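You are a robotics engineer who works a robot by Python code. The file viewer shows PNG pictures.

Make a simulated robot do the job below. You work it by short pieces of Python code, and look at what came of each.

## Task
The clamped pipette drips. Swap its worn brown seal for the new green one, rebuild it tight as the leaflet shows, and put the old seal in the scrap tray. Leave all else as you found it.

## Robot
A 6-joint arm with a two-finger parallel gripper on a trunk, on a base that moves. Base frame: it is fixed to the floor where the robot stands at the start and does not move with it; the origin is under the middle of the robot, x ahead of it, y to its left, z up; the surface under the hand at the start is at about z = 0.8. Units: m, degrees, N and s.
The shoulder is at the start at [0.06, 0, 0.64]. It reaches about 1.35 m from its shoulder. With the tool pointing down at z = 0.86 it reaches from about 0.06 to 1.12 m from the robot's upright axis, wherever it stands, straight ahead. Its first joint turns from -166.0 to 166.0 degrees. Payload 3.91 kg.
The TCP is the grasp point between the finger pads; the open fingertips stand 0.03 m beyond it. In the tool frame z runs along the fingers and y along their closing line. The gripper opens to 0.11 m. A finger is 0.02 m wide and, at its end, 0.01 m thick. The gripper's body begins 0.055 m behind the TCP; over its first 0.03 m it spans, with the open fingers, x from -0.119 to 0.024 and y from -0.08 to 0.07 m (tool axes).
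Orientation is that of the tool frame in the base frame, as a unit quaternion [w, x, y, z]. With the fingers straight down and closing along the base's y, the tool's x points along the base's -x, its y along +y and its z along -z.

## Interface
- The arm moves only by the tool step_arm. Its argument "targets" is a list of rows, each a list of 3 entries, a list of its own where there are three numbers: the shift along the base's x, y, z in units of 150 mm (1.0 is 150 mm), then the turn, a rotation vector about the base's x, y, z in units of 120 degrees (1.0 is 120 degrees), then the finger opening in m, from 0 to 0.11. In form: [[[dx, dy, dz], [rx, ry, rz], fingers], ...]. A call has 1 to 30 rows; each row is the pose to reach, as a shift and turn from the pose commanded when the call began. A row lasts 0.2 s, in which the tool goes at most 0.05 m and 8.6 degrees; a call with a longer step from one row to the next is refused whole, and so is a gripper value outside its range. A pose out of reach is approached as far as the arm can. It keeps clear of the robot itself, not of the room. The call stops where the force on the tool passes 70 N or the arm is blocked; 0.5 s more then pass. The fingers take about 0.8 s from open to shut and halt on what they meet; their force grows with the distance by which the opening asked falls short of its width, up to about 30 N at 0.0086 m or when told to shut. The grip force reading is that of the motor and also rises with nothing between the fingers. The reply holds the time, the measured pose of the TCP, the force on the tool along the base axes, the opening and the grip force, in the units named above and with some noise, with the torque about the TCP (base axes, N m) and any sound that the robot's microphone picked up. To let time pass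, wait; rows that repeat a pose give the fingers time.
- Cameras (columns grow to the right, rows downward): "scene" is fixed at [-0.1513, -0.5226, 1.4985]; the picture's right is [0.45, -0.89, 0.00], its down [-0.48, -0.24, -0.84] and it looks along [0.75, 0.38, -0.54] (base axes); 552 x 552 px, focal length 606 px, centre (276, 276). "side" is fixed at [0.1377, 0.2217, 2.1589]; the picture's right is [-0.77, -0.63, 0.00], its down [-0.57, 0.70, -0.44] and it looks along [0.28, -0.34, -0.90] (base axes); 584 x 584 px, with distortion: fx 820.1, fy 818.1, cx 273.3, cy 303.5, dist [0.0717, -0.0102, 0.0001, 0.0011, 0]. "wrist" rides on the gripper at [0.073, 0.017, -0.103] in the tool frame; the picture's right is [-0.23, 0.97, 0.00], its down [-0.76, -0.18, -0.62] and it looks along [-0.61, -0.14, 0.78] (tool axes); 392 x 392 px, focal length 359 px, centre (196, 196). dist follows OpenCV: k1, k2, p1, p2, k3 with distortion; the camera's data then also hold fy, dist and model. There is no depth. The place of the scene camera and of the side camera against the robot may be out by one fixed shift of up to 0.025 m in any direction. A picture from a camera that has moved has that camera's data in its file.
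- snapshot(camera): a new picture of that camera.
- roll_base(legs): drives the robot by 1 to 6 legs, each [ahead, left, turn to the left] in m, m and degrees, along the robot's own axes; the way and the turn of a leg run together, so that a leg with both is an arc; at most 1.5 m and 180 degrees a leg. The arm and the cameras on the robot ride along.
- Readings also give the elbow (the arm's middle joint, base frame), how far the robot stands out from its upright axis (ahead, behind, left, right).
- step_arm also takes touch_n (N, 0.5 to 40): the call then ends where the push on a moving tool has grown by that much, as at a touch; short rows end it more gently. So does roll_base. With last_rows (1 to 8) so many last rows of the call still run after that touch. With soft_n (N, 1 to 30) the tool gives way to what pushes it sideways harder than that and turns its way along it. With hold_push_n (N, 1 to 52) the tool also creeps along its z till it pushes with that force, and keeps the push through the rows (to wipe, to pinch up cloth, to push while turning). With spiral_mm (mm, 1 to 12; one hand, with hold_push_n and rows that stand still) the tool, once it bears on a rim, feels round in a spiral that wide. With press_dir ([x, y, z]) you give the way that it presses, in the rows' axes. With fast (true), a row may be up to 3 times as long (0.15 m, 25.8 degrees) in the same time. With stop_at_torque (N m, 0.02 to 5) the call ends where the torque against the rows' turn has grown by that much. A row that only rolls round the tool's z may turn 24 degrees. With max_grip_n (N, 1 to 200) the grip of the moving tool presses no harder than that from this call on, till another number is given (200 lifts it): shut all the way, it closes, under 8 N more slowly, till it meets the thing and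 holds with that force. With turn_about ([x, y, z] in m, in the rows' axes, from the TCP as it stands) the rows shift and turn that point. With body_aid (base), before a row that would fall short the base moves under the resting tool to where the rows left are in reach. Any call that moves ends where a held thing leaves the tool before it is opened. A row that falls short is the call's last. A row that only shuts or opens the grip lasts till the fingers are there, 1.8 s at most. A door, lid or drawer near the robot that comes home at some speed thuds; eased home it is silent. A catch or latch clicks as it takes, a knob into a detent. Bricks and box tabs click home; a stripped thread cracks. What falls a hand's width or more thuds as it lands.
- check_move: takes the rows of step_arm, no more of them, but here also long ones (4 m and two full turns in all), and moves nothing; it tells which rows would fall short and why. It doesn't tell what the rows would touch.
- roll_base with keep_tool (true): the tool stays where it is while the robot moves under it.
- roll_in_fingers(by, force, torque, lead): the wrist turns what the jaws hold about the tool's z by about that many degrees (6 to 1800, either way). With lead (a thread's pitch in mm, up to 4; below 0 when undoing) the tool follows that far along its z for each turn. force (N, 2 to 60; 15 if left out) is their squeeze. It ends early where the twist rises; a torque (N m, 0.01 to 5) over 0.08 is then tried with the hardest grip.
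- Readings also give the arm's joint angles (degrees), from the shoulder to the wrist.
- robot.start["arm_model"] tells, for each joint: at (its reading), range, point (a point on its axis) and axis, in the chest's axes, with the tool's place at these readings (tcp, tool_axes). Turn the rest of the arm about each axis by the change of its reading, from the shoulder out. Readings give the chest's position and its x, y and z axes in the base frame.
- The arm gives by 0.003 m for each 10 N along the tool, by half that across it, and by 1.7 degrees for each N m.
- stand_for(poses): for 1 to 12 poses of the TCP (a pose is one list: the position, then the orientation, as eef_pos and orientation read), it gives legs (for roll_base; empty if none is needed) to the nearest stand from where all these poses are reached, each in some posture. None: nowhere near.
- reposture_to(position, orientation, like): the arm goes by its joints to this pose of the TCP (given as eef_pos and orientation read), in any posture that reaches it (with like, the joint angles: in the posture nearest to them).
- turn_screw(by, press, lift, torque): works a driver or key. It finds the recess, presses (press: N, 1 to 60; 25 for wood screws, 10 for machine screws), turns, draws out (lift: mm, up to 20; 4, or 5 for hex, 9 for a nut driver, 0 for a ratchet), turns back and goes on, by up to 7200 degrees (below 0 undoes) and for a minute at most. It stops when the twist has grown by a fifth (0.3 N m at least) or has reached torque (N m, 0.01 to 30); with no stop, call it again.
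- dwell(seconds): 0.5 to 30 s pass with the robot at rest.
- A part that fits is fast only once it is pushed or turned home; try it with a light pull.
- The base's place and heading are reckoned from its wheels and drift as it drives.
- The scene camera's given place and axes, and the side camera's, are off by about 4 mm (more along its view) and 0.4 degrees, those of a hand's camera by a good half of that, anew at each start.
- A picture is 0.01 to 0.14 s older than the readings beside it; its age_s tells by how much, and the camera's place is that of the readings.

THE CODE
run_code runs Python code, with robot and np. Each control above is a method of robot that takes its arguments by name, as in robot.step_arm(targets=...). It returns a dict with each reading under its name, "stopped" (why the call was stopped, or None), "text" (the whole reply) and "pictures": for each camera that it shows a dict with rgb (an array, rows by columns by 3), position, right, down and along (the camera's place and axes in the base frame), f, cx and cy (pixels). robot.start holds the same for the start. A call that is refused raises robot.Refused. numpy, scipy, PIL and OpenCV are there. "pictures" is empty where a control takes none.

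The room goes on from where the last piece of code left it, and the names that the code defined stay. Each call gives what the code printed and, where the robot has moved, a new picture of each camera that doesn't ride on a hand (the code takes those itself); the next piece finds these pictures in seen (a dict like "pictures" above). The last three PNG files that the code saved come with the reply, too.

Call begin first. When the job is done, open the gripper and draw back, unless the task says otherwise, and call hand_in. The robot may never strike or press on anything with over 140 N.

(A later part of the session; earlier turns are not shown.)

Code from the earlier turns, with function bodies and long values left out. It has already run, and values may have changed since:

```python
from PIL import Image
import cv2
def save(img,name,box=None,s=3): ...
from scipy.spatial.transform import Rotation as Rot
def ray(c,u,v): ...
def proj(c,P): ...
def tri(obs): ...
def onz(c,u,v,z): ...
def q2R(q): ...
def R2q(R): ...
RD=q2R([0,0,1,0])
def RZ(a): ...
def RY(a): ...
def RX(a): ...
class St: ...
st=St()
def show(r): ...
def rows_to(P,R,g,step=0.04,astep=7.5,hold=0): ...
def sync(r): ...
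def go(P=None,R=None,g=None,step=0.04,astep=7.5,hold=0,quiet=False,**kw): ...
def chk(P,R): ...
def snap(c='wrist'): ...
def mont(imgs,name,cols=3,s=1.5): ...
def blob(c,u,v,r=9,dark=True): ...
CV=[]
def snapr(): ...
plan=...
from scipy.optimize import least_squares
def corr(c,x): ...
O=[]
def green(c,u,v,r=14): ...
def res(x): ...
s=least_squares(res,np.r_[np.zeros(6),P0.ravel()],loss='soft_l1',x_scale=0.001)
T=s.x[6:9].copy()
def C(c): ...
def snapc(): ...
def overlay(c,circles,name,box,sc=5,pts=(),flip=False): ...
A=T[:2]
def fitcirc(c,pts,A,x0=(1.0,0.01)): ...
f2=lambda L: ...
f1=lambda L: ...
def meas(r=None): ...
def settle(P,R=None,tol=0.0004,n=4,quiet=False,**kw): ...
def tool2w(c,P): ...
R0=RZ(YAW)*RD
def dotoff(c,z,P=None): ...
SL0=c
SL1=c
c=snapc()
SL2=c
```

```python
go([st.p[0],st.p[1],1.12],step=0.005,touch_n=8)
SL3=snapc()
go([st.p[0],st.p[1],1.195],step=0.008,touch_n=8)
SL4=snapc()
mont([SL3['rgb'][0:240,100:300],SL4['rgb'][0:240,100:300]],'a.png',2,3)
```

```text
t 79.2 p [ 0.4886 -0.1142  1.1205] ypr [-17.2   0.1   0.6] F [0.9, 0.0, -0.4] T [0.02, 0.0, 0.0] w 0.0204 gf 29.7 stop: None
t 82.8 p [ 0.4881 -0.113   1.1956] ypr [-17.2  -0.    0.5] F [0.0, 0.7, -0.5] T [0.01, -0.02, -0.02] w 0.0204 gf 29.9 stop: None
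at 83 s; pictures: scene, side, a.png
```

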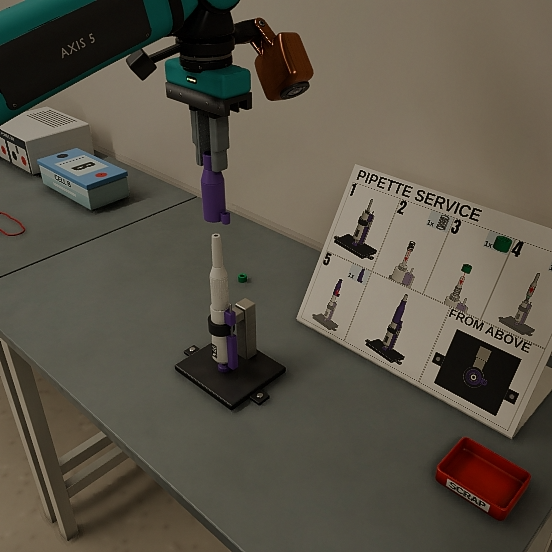

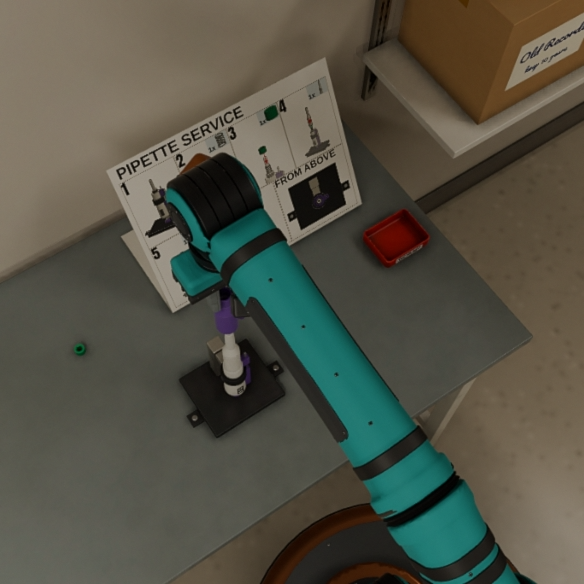

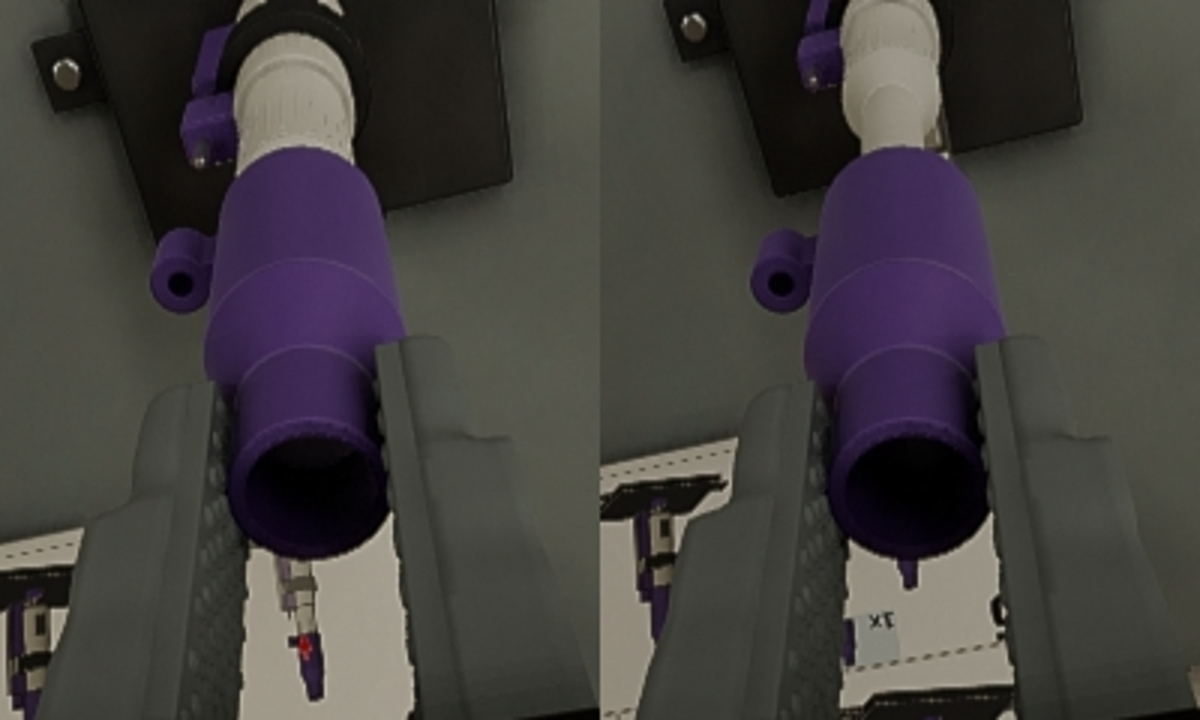

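```python
go([0.56,0.20,1.195],R0,step=0.03)
go([0.56,0.20,0.93],step=0.03,hold=2)
r=go([0.56,0.20,0.89],step=0.002,touch_n=2.5)
print(r['text'])
c=snapc();save(c['rgb'],'a.png',(100,0,300,240),3)
```

```text
t 85.6 p [0.5573 0.2044 1.1927] ypr [-17.2  -0.1   0. ] F [0.2, -0.3, -0.5] T [0.03, -0.02, 0.0] w 0.0204 gf 30.1 stop: None
t 88.7 p [0.5603 0.1995 0.9302] ypr [-17.1   0.2  -0.1] F [1.3, 0.2, -0.3] T [0.01, -0.04, 0.01] w 0.0204 gf 30.1 stop: None
t 92.2 p [0.5601 0.2008 0.904 ] ypr [-17.    0.2  -0.1] F [0.2, 0.0, 0.0] T [-0.02, -0.01, 0.03] w 0.0204 gf 30.0 stop: stopped in row 15: the force on the tool changed by as much as was asked; the commanded pose now lies on the row's line, as far along as the tool got
clock: 92.2
eef_pos: [0.5601, 0.2008, 0.904]
orientation: [-0.002, 0.148, 0.989, -0.001]
contact_force: [0.2, 0.0, 0.0]
wrist_torque: [-0.02, -0.01, 0.03]
gripper_width: 0.0204
gripper_force: 30.0
joint angles: [-22.0, -4.3, 0.0, 112.1, -0.1, 72.5, 39.2]
elbow: [0.0595, 0.0003, 1.2348]
joints allow a turn about the tool's z of: [130.0, -210.0]
robot x, y, heading: [-0.0042, 0.0027, 0.1]
stands out: [0.677, 0.305, 0.305, 0.305]
chest position: [0.0608, -0.0002, 0.6393]
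chest axes: [[1.0, 0.0, -0.0025], [0.0, 1.0, -0.0006], [0.0025, 0.0006, 1.0]]
stopped in row 15: the force on the tool changed by as much as was asked; the commanded pose now lies on the row's line, as far along as the tool got
at 92 s; pictures: scene, side, a.png
```

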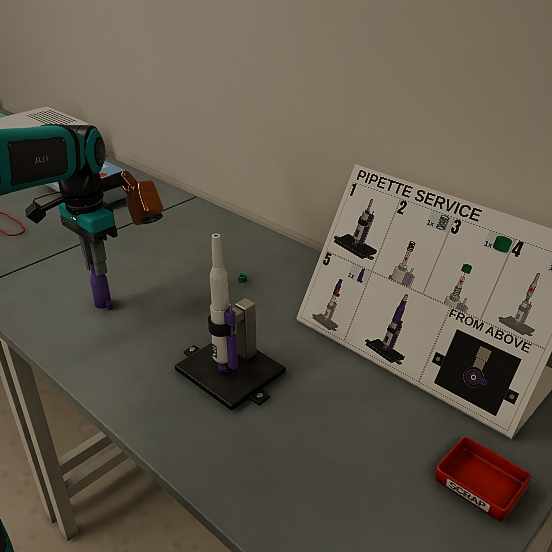

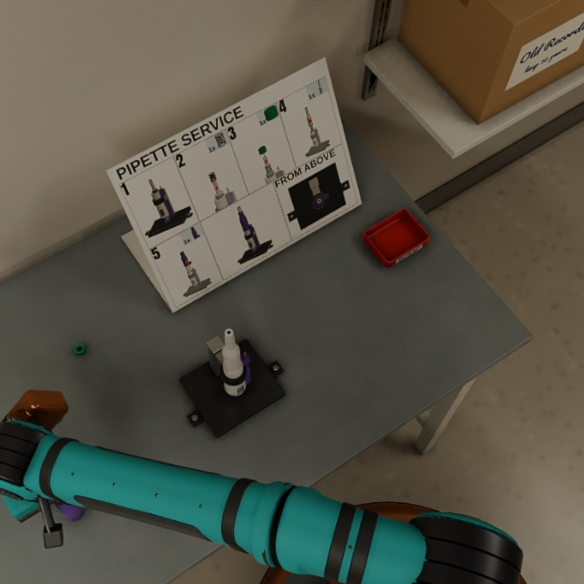

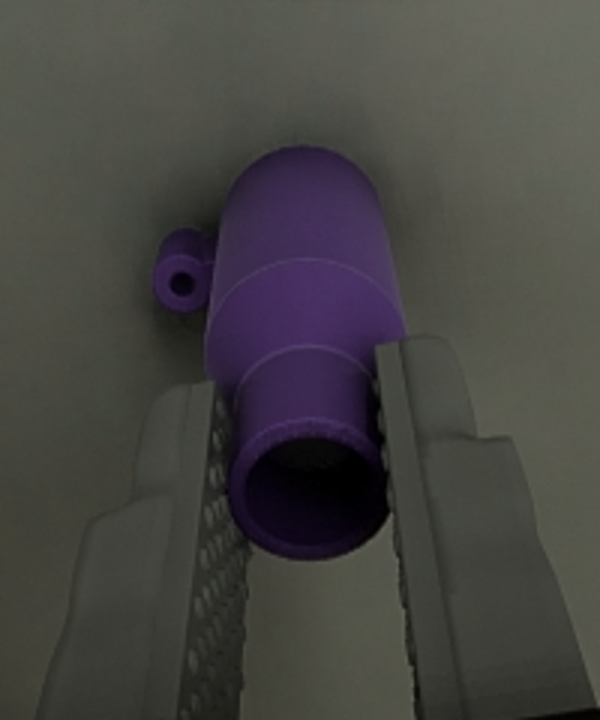

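```python
SLPARK=meas()
def grip_rows(gs,**kw):
    r=robot.step_arm(targets=[[[0,0,0],[0,0,0],float(g)] for g in gs],**kw);st.g=float(gs[-1]);st.r=r;show(r);return r
grip_rows([0.016,0.02,0.024,0.03,0.04,0.04])
c1=snapc();SLPK=c1
go(st.p+[0,0,0.07],step=0.015)
c2=snapc()
mont([c1['rgb'][0:240,100:300],c2['rgb'][0:240,100:300]],'a.png',2,3)
go([0.56,0.20,1.13],step=0.04)
go([*A,1.13],R0,step=0.04,hold=2)
go([A[0]-0.04,A[1]+0.012,1.10],R0,g=0.07,hold=2)
SH0=snapc()
overlay(SH0,[],'b.png',(130,20,290,240),5,pts=[[*A,z] for z in np.arange(1.06,0.93,-0.01)])
```

```text
t 93.9 p [0.5601 0.2016 0.9046] ypr [-17.1   0.4  -0.4] F [-0.2, 0.3, 0.5] T [0.03, -0.03, -0.01] w 0.0403 gf 0.1 stop: None
t 95.5 p [0.5619 0.2004 0.9751] ypr [-17.1   0.4  -0.5] F [-0.1, -0.1, -0.2] T [0.01, 0.01, -0.03] w 0.0403 gf 0.0 stop: None
t 96.8 p [0.5626 0.2011 1.1301] ypr [-17.    0.4  -0.4] F [-0.2, -0.1, 0.1] T [0.01, 0.0, -0.01] w 0.0403 gf 0.1 stop: None
t 99.4 p [ 0.487  -0.1131  1.129 ] ypr [-17.2   0.2  -0.1] F [-0.7, -0.2, 0.5] T [0.01, 0.0, 0.01] w 0.0403 gf 0.0 stop: None
t 100.4 p [ 0.4478 -0.0996  1.0994] ypr [-17.2   0.3  -0.3] F [0.2, 0.2, -0.2] T [0.0, -0.01, 0.0] w 0.0702 gf 0.1 stop: None
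at 100 s; pictures: scene, side, a.png, b.png
```

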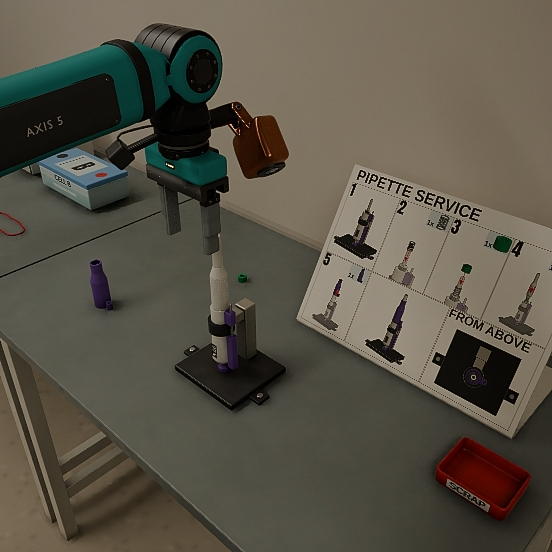

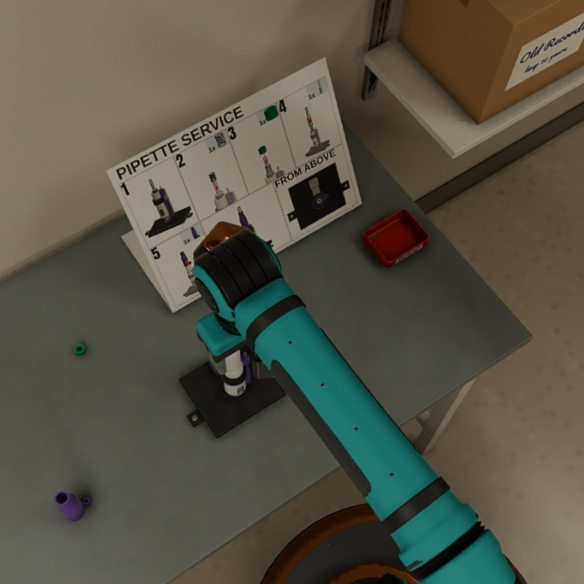

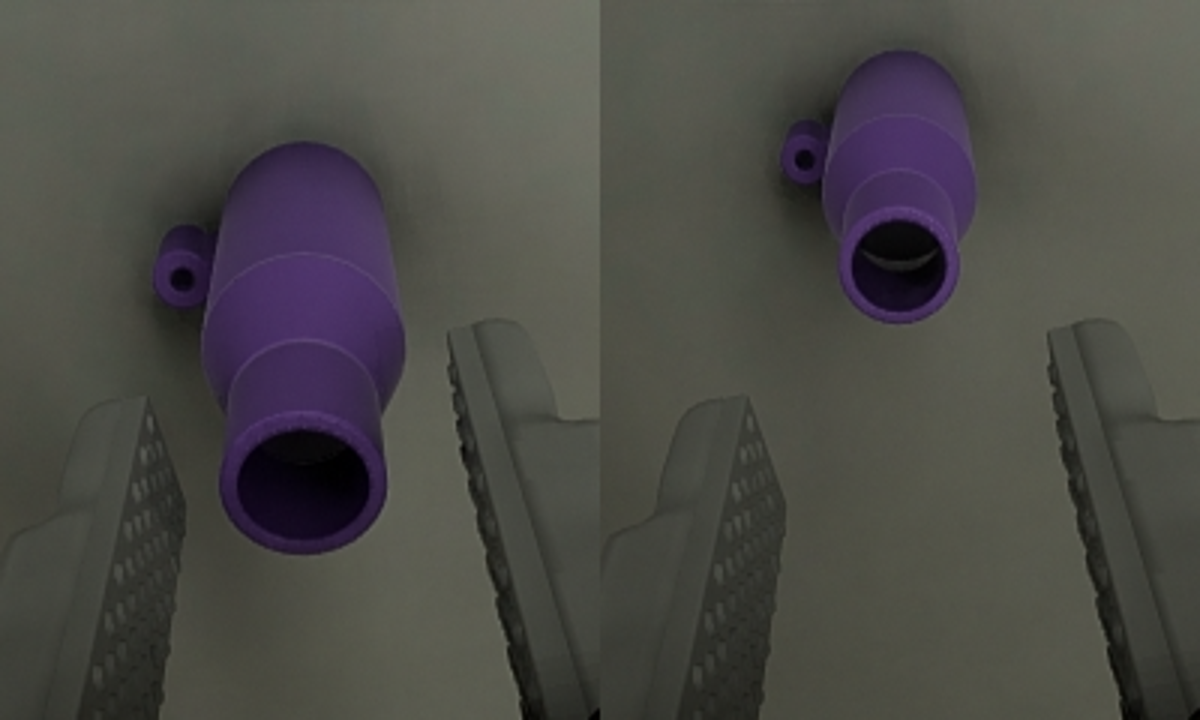

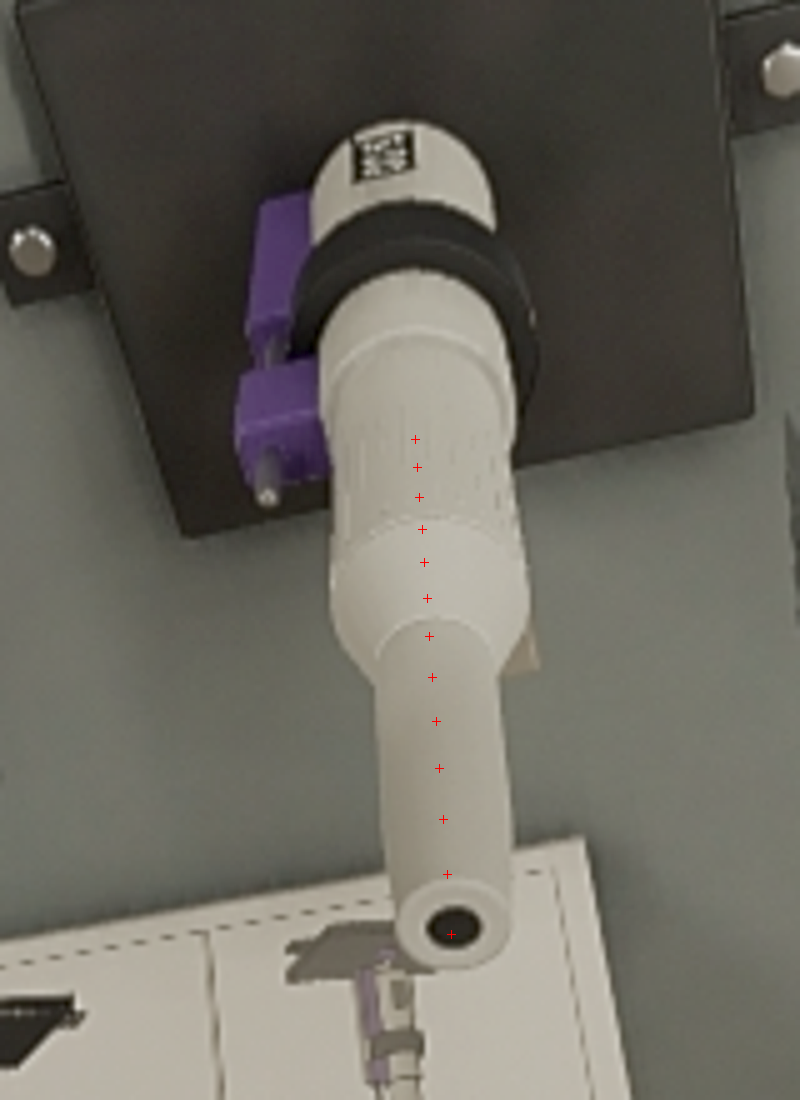

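```python
c=SH0;f1=lambda L:[(u/5+130,v/5+20) for u,v in L]
A2=onz(c,*f1([(454,927)])[0],T[2])[:2];print(A2)
for n,L in dict(c1=[(433,616),(378,660),(495,655)],c2=[(425,517),(331,595),(530,595),(360,537),(490,532)],body=[(414,328),(321,410),(515,400),(340,360),(490,355)]).items():
    print(n,fitcirc(c,f1(L),A2,(0.98,0.01)))
Rs=RZ(-17)*RY(-45)*RD
Ps=np.array([*A,1.04])+RZ(-17).apply([-0.06,0,0])
chk(Ps,Rs)
```

```text
[ 0.4855 -0.1116]
c1 (array([0.9757, 0.0197]), array([-5.8,  2.4,  3.4]))
c2 (array([0.9972, 0.013 ]), array([-0.3, -0.1, -0. ,  0.5, -0.1]))
body (array([0.9405, 0.0153]), array([-0.2, -0.4,  0.2,  0.3,  0.1]))
every row is in reach
at 100 s; pictures: scene, side
```

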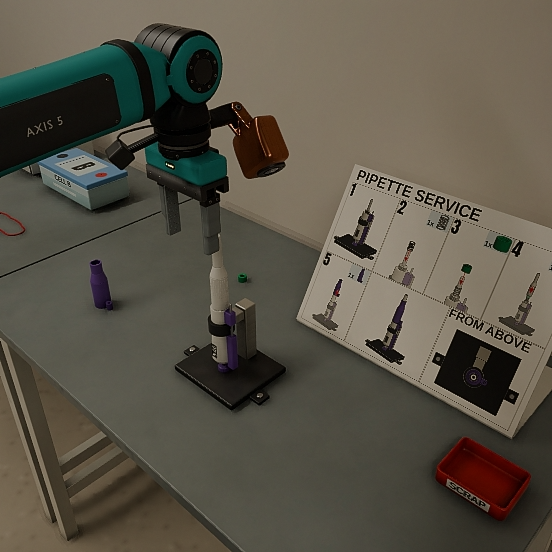

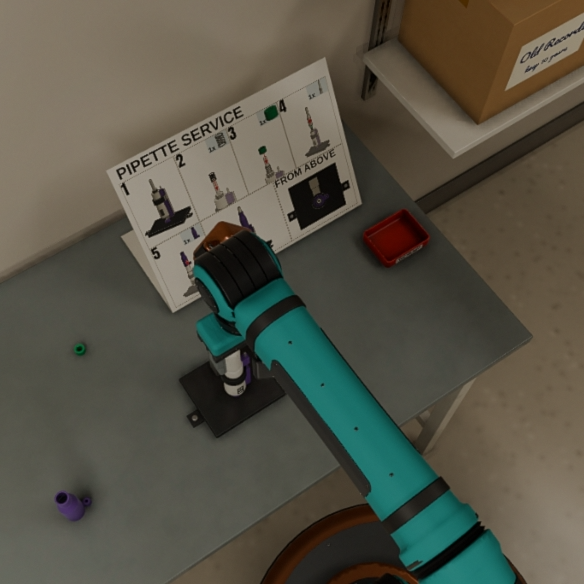

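```python
go([Ps[0],Ps[1],1.11],R0,g=0.11)
go([Ps[0],Ps[1],1.09],Rs)
go([Ps[0],Ps[1],1.02],Rs,hold=4)
robot.dwell(seconds=0.5)
SIDE0=snapc()
overlay(SIDE0,[],'a.png',(120,0,300,270),5,pts=[[*A,z] for z in np.arange(1.06,0.90,-0.01)])
```

```text
t 101.4 p [ 0.4285 -0.0947  1.1116] ypr [-17.2   0.3  -0.3] F [0.4, 0.1, -0.7] T [-0.02, -0.05, 0.02] w 0.1099 gf 0.1 stop: None
t 104.0 p [ 0.4303 -0.0948  1.0908] ypr [-17.1 -44.9   0.1] F [0.5, -0.2, -0.2] T [-0.01, 0.0, -0.02] w 0.1099 gf 0.0 stop: None
t 105.2 p [ 0.4288 -0.0937  1.0204] ypr [-17.1 -44.9   0.1] F [0.0, 0.5, -0.1] T [0.0, 0.03, 0.03] w 0.1099 gf 0.1 stop: None
at 106 s; pictures: scene, side, a.png
```

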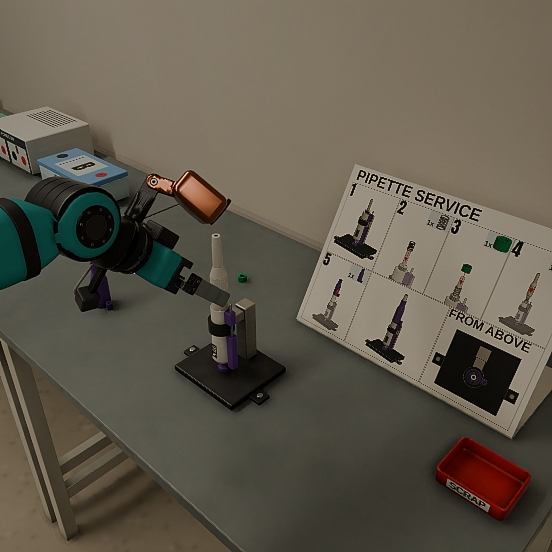

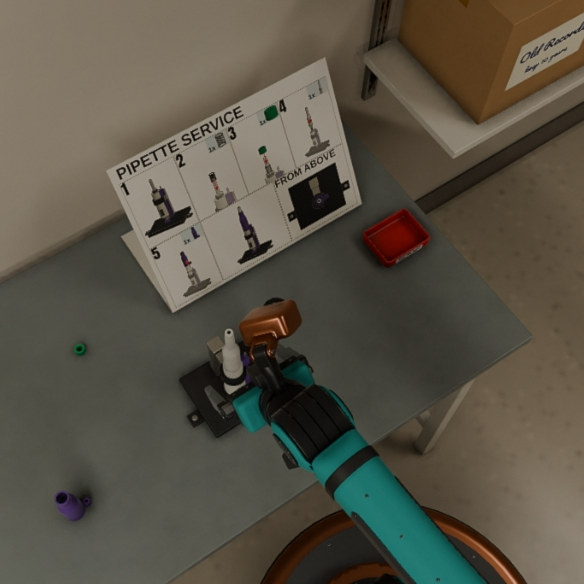

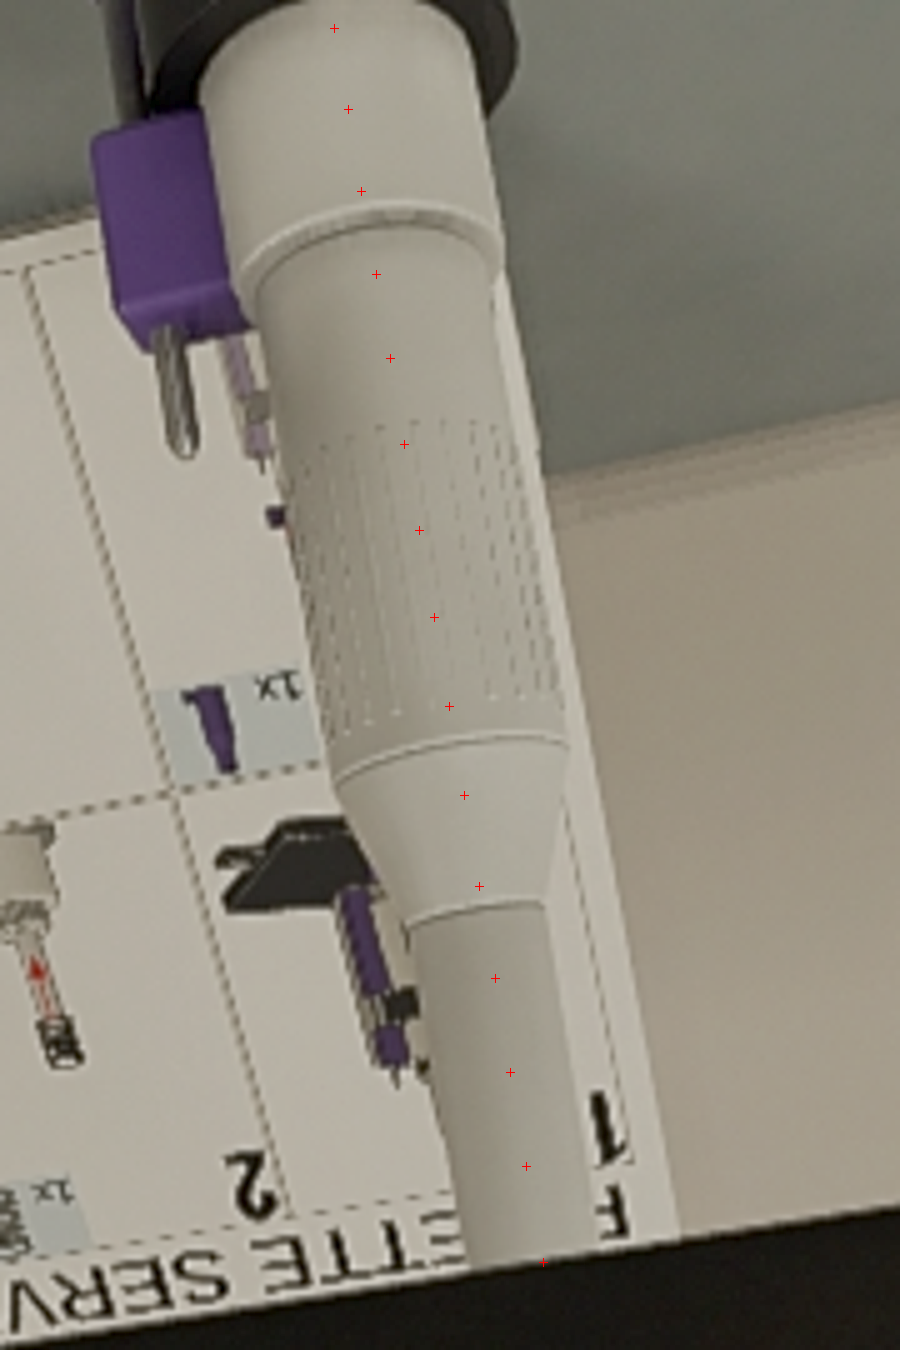

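```python
go([Ps[0],Ps[1],1.11],Rs,quiet=True)
go([Ps[0],Ps[1],1.125],R0,quiet=True)
go([*A,1.125],R0,g=0.045,quiet=True)
go(None,RZ(-100)*RD,quiet=True)
go(None,RZ(-170)*RD,hold=2)
go([*A,1.05],step=0.015,hold=3)
def rest(t=0.5):
    r=robot.dwell(seconds=t);st.r=r;return r
def centre_dot(z,n=4,tol=0.0005):
    for i in range(n):
        rest();c=snapc();Q,e=dotoff(c,z);print('off',e[:2]*1000,'Q',Q)
        if np.linalg.norm(e[:2])<tol:break
        go(st.p+0.7*np.r_[e[:2],0],hold=2,quiet=True)
    return c
c=centre_dot(T[2]);show(st.r);print(st.p)
overlay(c,[],'a.png',(100,20,300,260),4,pts=[tool2w(c,[0,0,c['tcp'][2]-T[2]])])
```

```text
t 115.8 p [ 0.4872 -0.1115  1.1252] ypr [-170.5   -0.1    0.1] F [0.5, -0.1, 0.0] T [-0.01, 0.0, 0.0] w 0.0448 gf 0.1 stop: None
t 117.5 p [ 0.4856 -0.111   1.0508] ypr [-170.2   -0.1    0.1] F [0.6, -0.1, -0.2] T [-0.01, -0.01, 0.01] w 0.0448 gf 0.0 stop: None
off [ 0.3653 -1.7808] Q [ 0.486  -0.1128  1.0624]
off [-0.3225  0.5883] Q [ 0.486  -0.1125  1.0624]
off [ 1.1263 -0.4664] Q [ 0.4863 -0.1131  1.0624]
off [-0.5905 -0.1837] Q [ 0.4861 -0.113   1.0624]
t 122.3 p [ 0.4871 -0.1135  1.0513] ypr [-170.2   -0.1   -0. ] F [0.1, -1.0, 0.1] T [0.0, 0.02, -0.03] w 0.0448 gf 0.0 stop: None
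[ 0.4885 -0.1144  1.05  ]
at 122 s; pictures: scene, side, a.png
```

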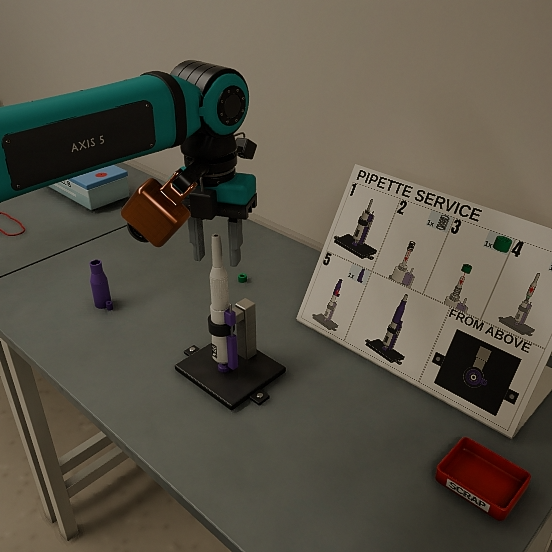

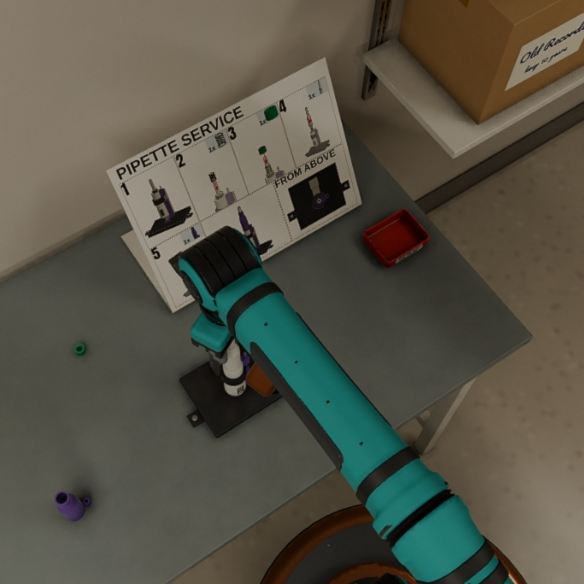

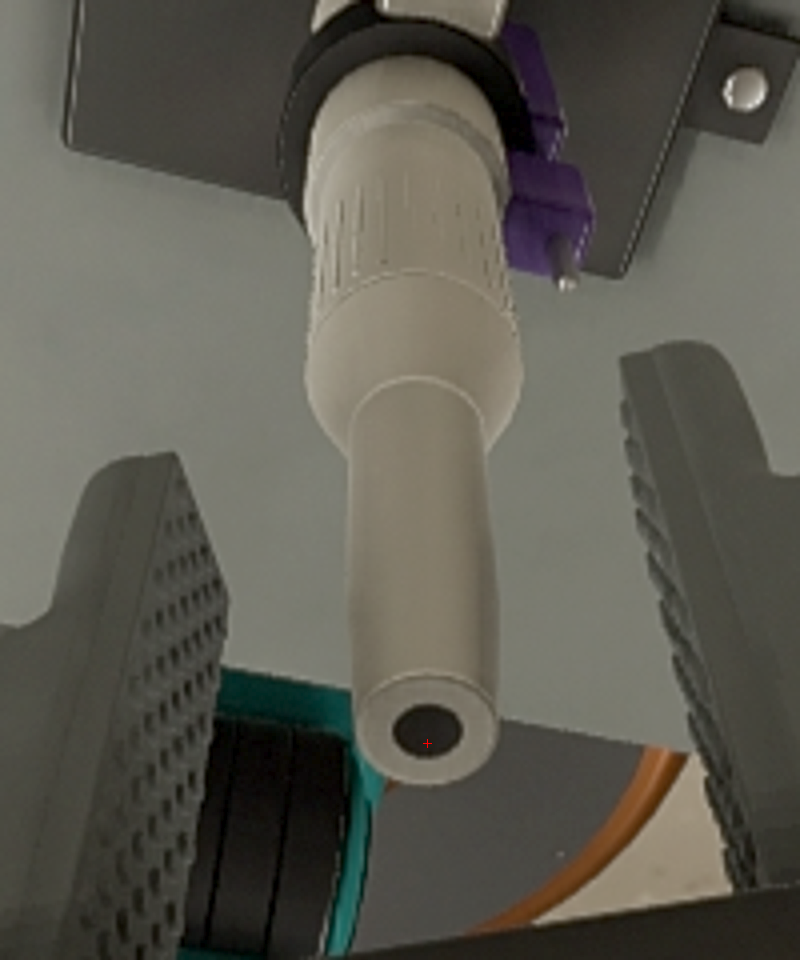

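```python
from scipy import ndimage as ndi
def blob2(c,u,v,rpx):
    g=c['rgb'].astype(float).mean(2)
    S=4;R_=int(rpx*3.2)+3;u0,v0=int(u)-R_,int(v)-R_
    sub=cv2.resize(g[v0:v0+2*R_,u0:u0+2*R_],None,fx=S,fy=S,interpolation=cv2.INTER_CUBIC)
    a=ndi.gaussian_filter(sub,rpx*S*0.5)-ndi.gaussian_filter(sub,rpx*S*1.2)
    yy,xx=np.mgrid[:sub.shape[0],:sub.shape[1]];cen=R_*S
    a[(xx-cen)**2+(yy-cen)**2>(rpx*S*1.3)**2]=1e9
    iy,ix=np.unravel_index(a.argmin(),a.shape);d=np.hypot(xx-ix,yy-iy)/S
    lo=np.median(sub[d<rpx*0.5]);hi=np.median(sub[(d>rpx*1.35)&(d<rpx*1.7)])
    lab,_=ndi.label(sub<(lo+hi)/2);m=lab==lab[iy,ix]
    return u0+(xx[m].mean()+.5)/S,v0+(yy[m].mean()+.5)/S,m.sum()/S/S/(np.pi*rpx**2)
def finddot(c,P):
    u,v=proj(c,P);d=(np.array(P)-c['position'])@c['along']
    return blob2(c,u,v,0.0027*358.8/d)
O2=[]
for c_,i,u,v in O:
    if i==0:
        u2,v2,q=finddot(C(c_),T);print(round(u2-u,1),round(v2-v,1),round(q,2),end=' | ');u,v=u2,v2
    O2.append((c_,i,u,v))
O=O2
s=least_squares(res,s.x,loss='soft_l1',x_scale=0.001)
print();print(np.degrees(s.x[:3]),s.x[3:6]);print(s.x[6:].reshape(-1,3));print(np.round(s.fun[:-6].reshape(-1,2),1).T)
```

```text
-0.0 -0.0 1.0 | 0.0 -0.0 0.99 | 0.0 0.0 1.02 | 0.0 -0.0 1.05 | 0.0 0.0 1.07 | -0.0 -0.0 1.06 | 0.0 -0.0 1.06 | 0.0 0.0 1.01 | -0.0 -0.0 0.9 | -0.0 -0.0 0.96 | -0.0 -0.1 0.95 | 0.0 -0.3 0.86 | -0.0 -0.0 0.82 | -1.1 -1.3 0.87 | 0.0 -0.0 0.91 | -0.0 -0.0 1.03 | -0.0 0.0 0.96 | 0.0 0.0 0.83 | -0.0 0.0 1.04 | -0.0 0.0 0.98 | 
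[-0.0538 -0.0816 -0.1133] [-0.003  -0.0017 -0.0013]
[[ 0.488  -0.1131  1.0618]
 [ 0.7509  0.0002  0.8062]
 [ 0.5123 -0.0336  0.8044]
 [ 0.463  -0.1916  0.8083]]
[[ 1.2 -0.8 -1.   1.5  1.5 -0.4  0.2 -2.3 -0.8 -0.   2.7  0.5 -0.3  0.8  0.7 -0.4 -0.6 -1.   2.2 -2.5 -0.1 -0.2  0.2 -0.4 -0.1  0.5  0.2 -0.2  0.2 -0.1 -0.2
   0.2 -0.2  0.2  0.1 -0.   0.2 -0.  -0.1 -0.3  0.   0.3 -0.9]
 [-0.4  0.  -0.3  1.  -0.3  3.6 -0.7 -0.6 -1.4 -1.4  1.8 -0.2  0.8  0.9  0.5  1.  -0.5 -0.3  0.1 -0.4  0.4 -0.2 -0.1 -0.  -0.5  0.  -0.2  0.   0.1  0.  -0.1
  -0.6  0.4  0.3 -0.2 -0.   0.   0.4 -0.3  0.  -0.   0.  -0. ]]
at 122 s; pictures: none, as the robot has not moved
```

```python
XC=s.x[:6];T=s.x[6:9].copy();A=T[:2].copy();G=s.x[9:12].copy()
def axis_at(c,z):
    zax=c['R'].apply([0,0,1]);return c['tcp']+zax*(z-c['tcp'][2])/zax[2]
def dotoff(c,z,P=None):
    P=[*A,z] if P is None else P
    u,v,q=finddot(c,P);Q=onz(c,u,v,z)
    return Q,Q-axis_at(c,z)
def centre_dot(z,n=4,tol=0.0005,P=None):
    for i in range(n+1):
        rest();c=snapc();Q,e=dotoff(c,z,P);print('off',e[:2]*1000,'Q',Q,'cmd',st.p,'meas',c['tcp'])
        if np.linalg.norm(e[:2])<tol or i==n:break
        go(st.p+0.6*np.r_[e[:2],0],hold=2,quiet=True)
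    return c
c=centre_dot(T[2]);show(st.r)
```

```text
off [1.6896 1.538 ] Q [ 0.4888 -0.1119  1.0618] cmd [ 0.4885 -0.1144  1.05  ] meas [ 0.4871 -0.1135  1.0514]
off [ 1.6031 -0.9622] Q [ 0.489  -0.1143  1.0618] cmd [ 0.4895 -0.1135  1.05  ] meas [ 0.4874 -0.1134  1.052 ]
off [-1.6127  1.1542] Q [ 0.4888 -0.1125  1.0618] cmd [ 0.4904 -0.114   1.05  ] meas [ 0.4904 -0.1137  1.0507]
off [-0.454   1.2403] Q [ 0.4889 -0.1125  1.0618] cmd [ 0.4895 -0.1133  1.05  ] meas [ 0.4893 -0.1138  1.0517]
off [ 0.2698 -1.0571] Q [ 0.4887 -0.1132  1.0618] cmd [ 0.4892 -0.1126  1.05  ] meas [ 0.4884 -0.1122  1.0495]
t 127.7 p [ 0.4884 -0.1122  1.0495] ypr [-170.2   -0.1    0.1] F [0.1, 0.2, 0.0] T [-0.03, 0.02, -0.02] w 0.0448 gf 0.1 stop: None
at 128 s; pictures: scene, side
```

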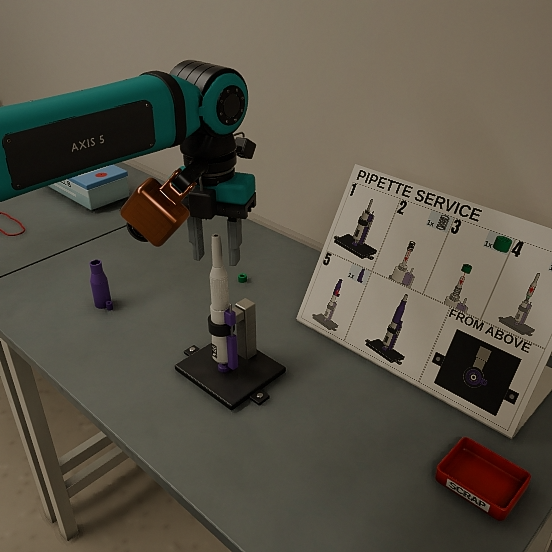

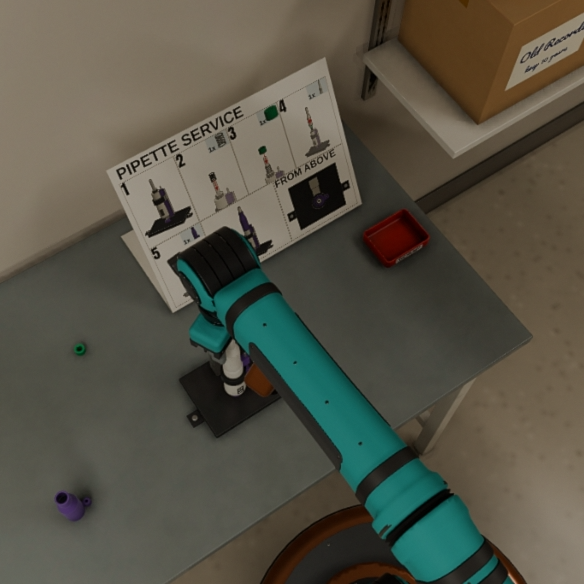

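```python
go([0.4893,-0.1131,1.012],step=0.004,hold=2,touch_n=4)
rest();c=snapc()
i1=overlay(c,[(*axis_at(c,0.9975),0.013),(*axis_at(c,1.014),0.0075)],None,(120,40,300,260),4)
grip_rows([0.032,0.026,0.02,0,0,0])
rest();c=snapc();SHG=c;show(st.r)
i2=overlay(c,[(*axis_at(c,0.9975),0.013),(*axis_at(c,1.014),0.0075)],None,(120,40,300,260),4)
Image.fromarray(np.hstack([i1,i2])).save('a.png');print(st.r['text'])
```

```text
t 130.3 p [ 0.4884 -0.1124  1.0146] ypr [-170.2   -0.     0.1] F [0.3, 0.6, 0.5] T [-0.01, -0.01, -0.02] w 0.0448 gf 0.1 stop: None
t 132.4 p [ 0.4883 -0.112   1.0128] ypr [-170.2    0.2   -0.1] F [-1.7, -2.9, 0.8] T [-0.03, 0.04, 0.0] w 0.0248 gf 29.7 stop: None
t 132.9 p [ 0.4883 -0.112   1.0128] ypr [-170.2    0.2   -0.1] F [-2.4, -2.7, 0.7] T [-0.02, 0.0, 0.01] w 0.0248 gf 29.6 stop: None
clock: 132.9
eef_pos: [0.4883, -0.112, 1.0128]
orientation: [-0.001, 0.996, 0.085, 0.002]
contact_force: [-2.4, -2.7, 0.7]
mean force: [-1.98, -2.63, 0.22]
wrist_torque: [-0.02, 0.0, 0.01]
gripper_width: 0.0248
gripper_force: 29.6
joint angles: [14.8, -15.0, 0.0, 110.3, 0.0, 84.4, 155.4]
elbow: [-0.0471, 0.0286, 1.2283]
robot x, y, heading: [-0.0042, 0.0027, 0.1]
stands out: [0.589, 0.305, 0.305, 0.305]
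chest position: [0.0608, -0.0007, 0.6397]
chest axes: [[1.0, 0.0, -0.0015], [0.0, 1.0, 0.0004], [0.0015, -0.0004, 1.0]]
at 133 s; pictures: scene, side, a.png
```

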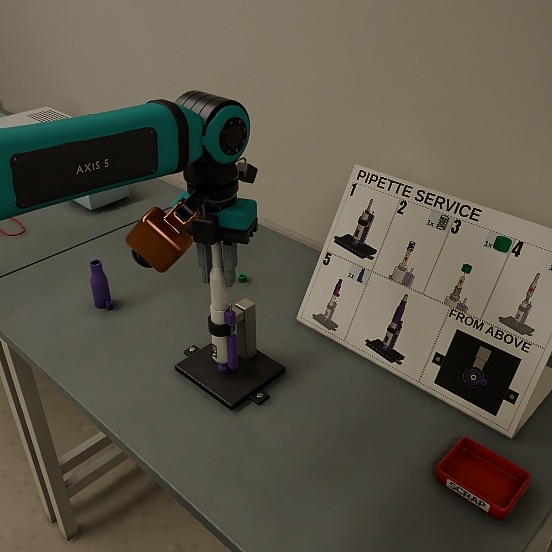

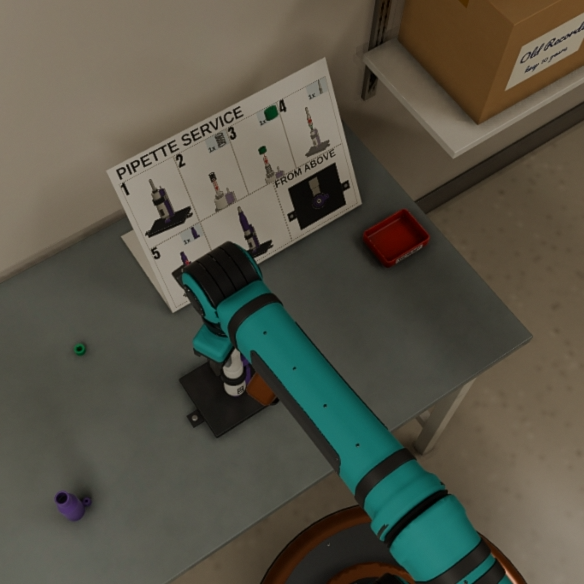

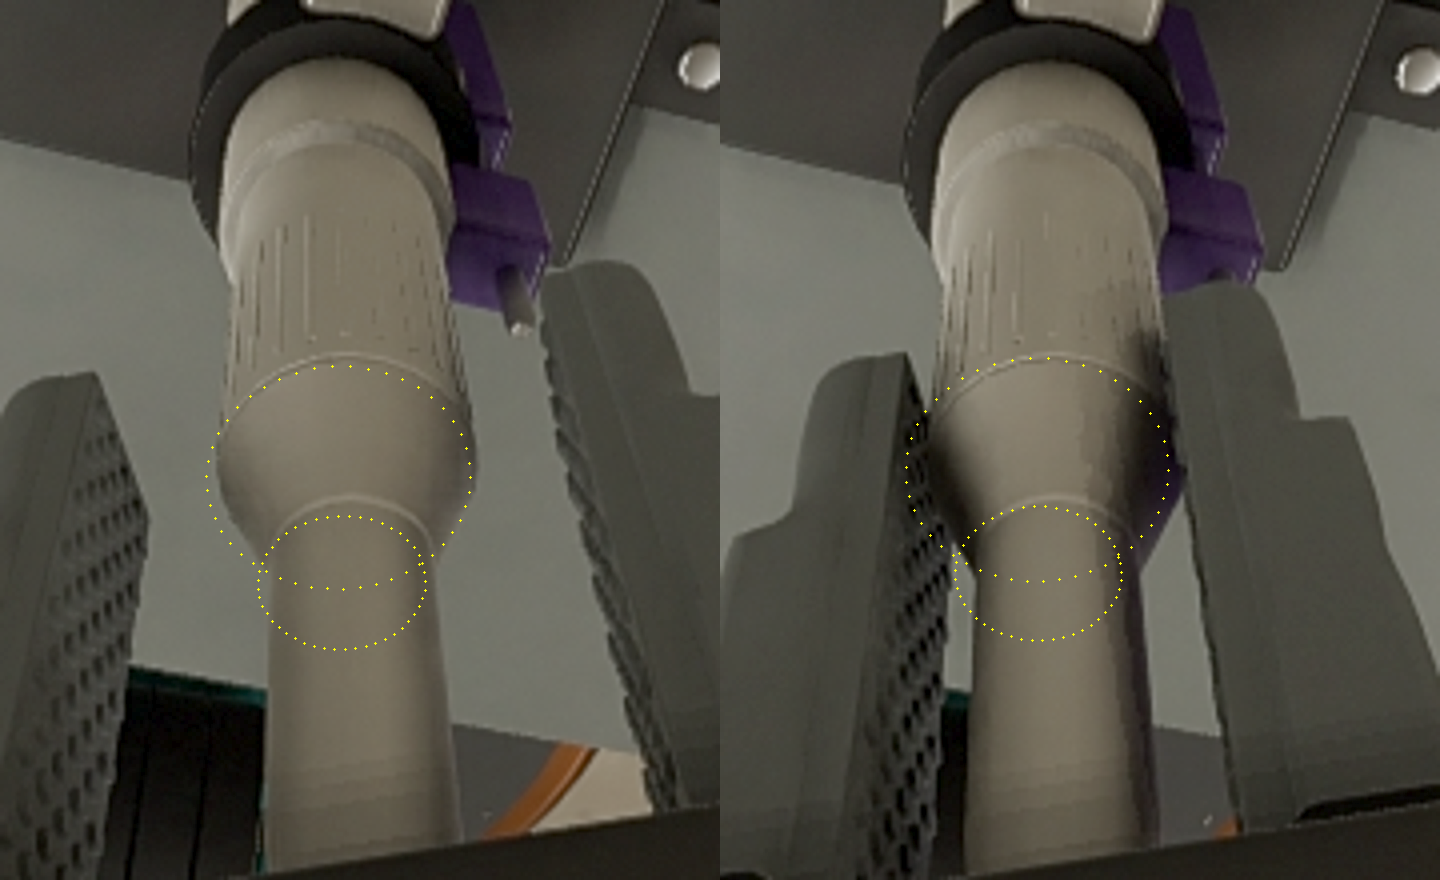

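```python
for c in CV+[SL0,SL1,SL2,SL3,SL4,SH0,SIDE0,SHG]:
    print(c['R'].inv().apply(c['position']-c['tcp'])*1000, c['R'].inv().apply(c['along']),c['age_s'])
```

```text
[  72.7483   17.4951 -105.5902] [-0.6056 -0.1408  0.7832] 0.029
[  72.6368   17.4917 -104.2382] [-0.6085 -0.1417  0.7807] 0.033
[  71.2885   17.6452 -103.1735] [-0.6048 -0.1411  0.7837] 0.023
[  71.5703   17.186  -103.4321] [-0.6079 -0.1419  0.7813] 0.045
[  72.3938   16.044  -102.924 ] [-0.6071 -0.143   0.7817] 0.019
[  72.194    17.7438 -104.6686] [-0.6055 -0.143   0.7829] 0.041
[  72.9879   18.3372 -103.9006] [-0.6067 -0.1407  0.7824] 0.028
[  72.4814   15.9444 -101.9669] [-0.6059 -0.141   0.783 ] 0.032
[  74.382   18.109 -101.941] [-0.61   -0.1391  0.78  ] 0.021
[  73.6249   17.4039 -103.3498] [-0.6049 -0.1416  0.7836] 0.043
[  73.1212   18.2017 -104.3458] [-0.6057 -0.1423  0.7828] 0.048
[  72.5153   19.0096 -101.8497] [-0.6073 -0.1409  0.7819] 0.02
[  74.6787   14.7333 -103.8176] [-0.6064 -0.1403  0.7827] 0.028
[  73.3169   18.5364 -104.6594] [-0.6064 -0.14    0.7828] 0.032
[  74.6749   15.6612 -103.3429] [-0.6045 -0.1442  0.7834] 0.033
[  74.6609   14.2984 -104.9572] [-0.6041 -0.1428  0.784 ] 0.038
[  76.0228   15.0538 -103.6532] [-0.6057 -0.1428  0.7828] 0.032
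[  75.1225   15.8569 -103.3387] [-0.6076 -0.1428  0.7813] 0.04
[  73.4861   14.5545 -104.343 ] [-0.6055 -0.1407  0.7833] 0.033
[  77.2589   13.8906 -102.7029] [-0.6071 -0.1397  0.7822] 0.034
[  73.651    14.4604 -104.1158] [-0.6058 -0.1452  0.7822] 0.043
[  75.7596   16.1845 -105.0454] [-0.6083 -0.1408  0.7811] 0.041
at 133 s; pictures: none, as the robot has not moved
```

```python
allc=CV+[SL0,SL1,SL2,SL3,SL4,SH0,SIDE0,SHG]
Mr=Rot.from_matrix([c['R'].inv().as_matrix()@np.stack([c['right'],c['down'],c['along']],1) for c in CV]).mean()
Mp=np.array([0.073,0.017,-0.103])
def camat(P,R,x,rgb=None):
    M=(R*Mr*Rot.from_rotvec(x[:3])).as_matrix()
    return dict(position=np.array(P)+R.apply(Mp+x[3:6]),right=M[:,0],down=M[:,1],along=M[:,2],f=358.8,cx=196.,cy=196.,rgb=rgb,tcp=np.array(P),R=R)
Told=np.array([0.4882,-0.113,1.066])
for c,(a,o) in zip(CV,plan): c['cp']=Told+RZ(a).apply(o);c['cR']=RZ(a)*RD
Oc=[o for o in O if 'cp' in o[0]]
for mode in ['cmd','read','mix']:
    def res2(x):
        Ps_=x[6:18].reshape(-1,3);out=[]
        for c,i,u,v in Oc:
            if mode=='cmd': cc=camat(c['cp'],Rot.from_rotvec(x[18:21])*c['cR'],x)
            elif mode=='read': cc=camat(c['tcp'],c['R'],x)
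            else: cc=camat(c['cp'],c['R'],x)
            out+=list((proj(cc,Ps_[i])-[u,v])*(1 if i==0 else 0.5))
        return np.r_[out,x[:3]/0.005*0.5,x[3:6]/0.003*0.5,x[18:21]/0.005]
    s2=least_squares(res2,np.r_[np.zeros(6),s.x[6:],0,0,0],loss='soft_l1',x_scale=0.001)
    print(mode,np.degrees(s2.x[:3]),s2.x[3:6],np.degrees(s2.x[18:]),s2.x[6:9],'rms',np.sqrt((s2.fun[:28]**2).mean()));print(np.round(s2.fun[:-9].reshape(-1,2),1).T)
    globals()['fit_'+mode]=s2.x
print(np.array([c['tcp']-c['cp'] for c in CV]).T*1000)
```

```text
cmd [ 0.3577 -0.1646 -0.5638] [ 0.0028 -0.002  -0.    ] [-0.4929  0.5213  0.0627] [ 0.4892 -0.1156  1.0585] rms 1.5207897134798782
[[-0.6  2.5 -0.   1.2  2.  -1.8  0.7 -0.  -0.1 -0.7 -0.1 -0.3 -0.2 -1.   0.1  0.6 -0.1  0.3 -0.3  0.3  0.3  0.  -0.5  0.1  0.4 -0.  -0.4 -0.1 -0.1 -0.3 -0.4]
 [ 0.7 -1.  -2.1 -0.4  1.3  1.5  0.4 -2.4 -0.6  1.   4.   1.2 -2.4 -2.8 -0.5 -0.7  0.6  0.2  0.4  0.3 -0.3  0.1  0.6 -0.  -1.   0.6  0.5 -0.1 -1.1  0.1 -0.1]]
read [ 0.2008  0.0145 -0.3559] [ 0.002  -0.0025 -0.0003] [0. 0. 0.] [ 0.4874 -0.1135  1.0612] rms 1.091616418593805
[[ 2.3  0.   0.6  0.3 -1.4  0.1  0.2 -1.8  1.2 -1.7 -0.2  0.4 -2.2  1.7  0.3 -0.1 -0.2 -0.2  0.1  0.5 -0.4 -0.4  0.4  0.1  0.  -0.3  0.   0.3 -0.4 -0.7  0. ]
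 [-0.3  0.1 -0.9  0.3  1.3  0.9  0.6  0.3 -2.1 -0.5 -0.2 -0.1 -0.8  0.3 -0.2  0.2  0.1  0.1 -0.1  0.  -0.  -0.  -0.1  0.1  0.   0.8 -0.3 -0.2 -0.1 -0.   0.1]]
mix [ 0.3851 -0.1854 -0.3534] [ 0.0022 -0.0019  0.0004] [0. 0. 0.] [ 0.4897 -0.1148  1.0583] rms 1.688716363517478
[[-0.8  1.4  0.7  1.4  2.8 -1.7  0.1 -0.9 -0.2 -1.1  0.2 -0.4  0.2 -2.   0.1  0.4 -0.2  0.3 -0.4  0.6 -0.1  0.3 -0.5 -0.   0.2  0.6 -0.2  0.2 -0.3  0.4 -0.1]
 [ 0.8 -0.1 -2.6 -1.3  1.3  1.2  0.4 -3.2  0.1 -0.1  2.1  2.3 -2.7 -4.3 -0.2 -0.1  0.1  0.4  0.2  0.3 -0.5  0.2  0.5 -0.  -1.2  0.9  0.3 -0.3 -1.3  0.4  0. ]]
[[-0.6    -3.     -2.2    -4.1    -1.9    -0.8    -3.1    -5.4    -2.8    -2.     -2.3    -3.5    -0.8     0.    ]
 [ 1.5     1.2     0.      0.7264  3.1     0.      0.8     2.3    -0.2264  1.8     0.8     0.9     0.4     3.2   ]
 [-0.      0.9    -0.3     1.7     0.5    -1.5     0.6    -0.      1.      1.5     1.6     2.3     0.8     1.3   ]]
at 133 s; pictures: none, as the robot has not moved
```

```python
def avgpose(c0):
    M=Rot.from_matrix(np.stack([c0['right'],c0['down'],c0['along']],1));Rc=M*Mr.inv()
    if 'tcp' in c0:
        R=Rot.concatenate([Rc,c0['R']]).mean();return (c0['tcp']+c0['position']-R.apply(Mp))/2,R,1.0
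    return c0['position']-Rc.apply(Mp),Rc,0.7
AP={id(o[0]):avgpose(o[0]) for o in O}
FO=[(0.1102,1,-1,338.3,135.3),(0.1102,1,1,339.3,91.3),(0.1102,-1,-1,89.0,183.7),(0.1102,-1,1,70.3,148.3),
    (0.0448,-1,1,95/4+120,373/4+40),(0.0448,1,1,541/4+120,275/4+40),(0.0448,-1,-1,149/4+120,520/4+40),(0.0248,-1,1,185/4+120,353/4+40),(0.0248,1,1,442/4+120,293/4+40)]
I=Rot.identity()
def res3(x):
    Ps_=x[6:18].reshape(-1,3);out=[]
    for c,i,u,v in O:
        P,R,wt=AP[id(c)];cc=camat(P,R,x);d=np.linalg.norm(Ps_[i]-cc['position'])
        out+=list((proj(cc,Ps_[i])-[u,v])*wt/np.hypot(0.0005*358/d,0.4))
    cc=camat(np.zeros(3),I,x)
    for wd,sy,sx,u,v in FO: out+=list((proj(cc,[sx*x[18],sy*(wd/2+x[20]),x[19]])-[u,v])/0.6)
    return np.r_[out,x[:3]/0.005,x[3:6]/0.003,(x[18]-0.01)/0.001,(x[19]-0.03)/0.001,x[20]/0.001]
s3=least_squares(res3,np.r_[np.zeros(6),s.x[6:],0.01,0.03,0],loss='soft_l1',x_scale=0.001)
print(np.degrees(s3.x[:3]),s3.x[3:6],s3.x[18:]);print(s3.x[6:18].reshape(-1,3));print(np.round(s3.fun[:-9].reshape(-1,2),1).T)
XM=s3.x[:6];T=s3.x[6:9].copy();A=T[:2].copy();G=s3.x[9:12].copy()
def snapc():
    c0=snapr();P,R,_=avgpose(c0);return camat(P,R,XM,c0['rgb'])
rest();c=snapc();SHG=c
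overlay(c,[(*axis_at(c,0.9975),0.013),(*axis_at(c,1.014),0.0075),(*axis_at(c,0.941),0.013)],'a.png',(120,40,300,260),4);print(c['tcp'])
```

```text
[ 0.0192 -0.1093 -0.1789] [ 0.0022 -0.0022 -0.0003] [0.0097 0.03   0.0009]
[[ 0.4878 -0.1133  1.0623]
 [ 0.7509  0.0002  0.8056]
 [ 0.5121 -0.0335  0.8045]
 [ 0.4629 -0.1913  0.8088]]
[[ 0.5 -1.2 -1.2  0.8  1.2 -0.1  0.8 -1.3 -0.3  0.   0.2  0.2  0.1 -0.4  1.2 -1.1 -0.4 -0.1 -0.2 -0.5 -0.1 -0.6  1.3 -0.9 -0.3  0.4  0.7  0.3 -0.2 -0.  -0.1
   0.8 -0.3 -0.7  0.6  1.1 -0.1 -1.  -0.1  0.  -0.1 -0.3 -1.1  1.2  0.8  0.4  0.8 -0.7 -0.3 -0.4  0.3 -0.4]
 [-0.1 -0.1 -0.6  0.1 -0.5  2.4 -0.5  0.2 -1.6 -0.2  1.6  0.6  1.2  0.7 -0.4  0.1 -0.2 -0.3 -0.5 -0.1  0.8 -0.6 -0.8  0.6 -0.7  0.6 -0.5  0.2  0.  -0.  -0.2
  -1.2  1.2  1.9 -0.3 -0.1 -0.   2.3 -0.6  0.1 -0.2 -0.2  0.1 -0.2  0.1 -0.4 -0.7 -1.   0.7  0.6 -0.7  1.9]]
[ 0.4884 -0.1129  1.0139]
at 133 s; pictures: scene, side, a.png
```

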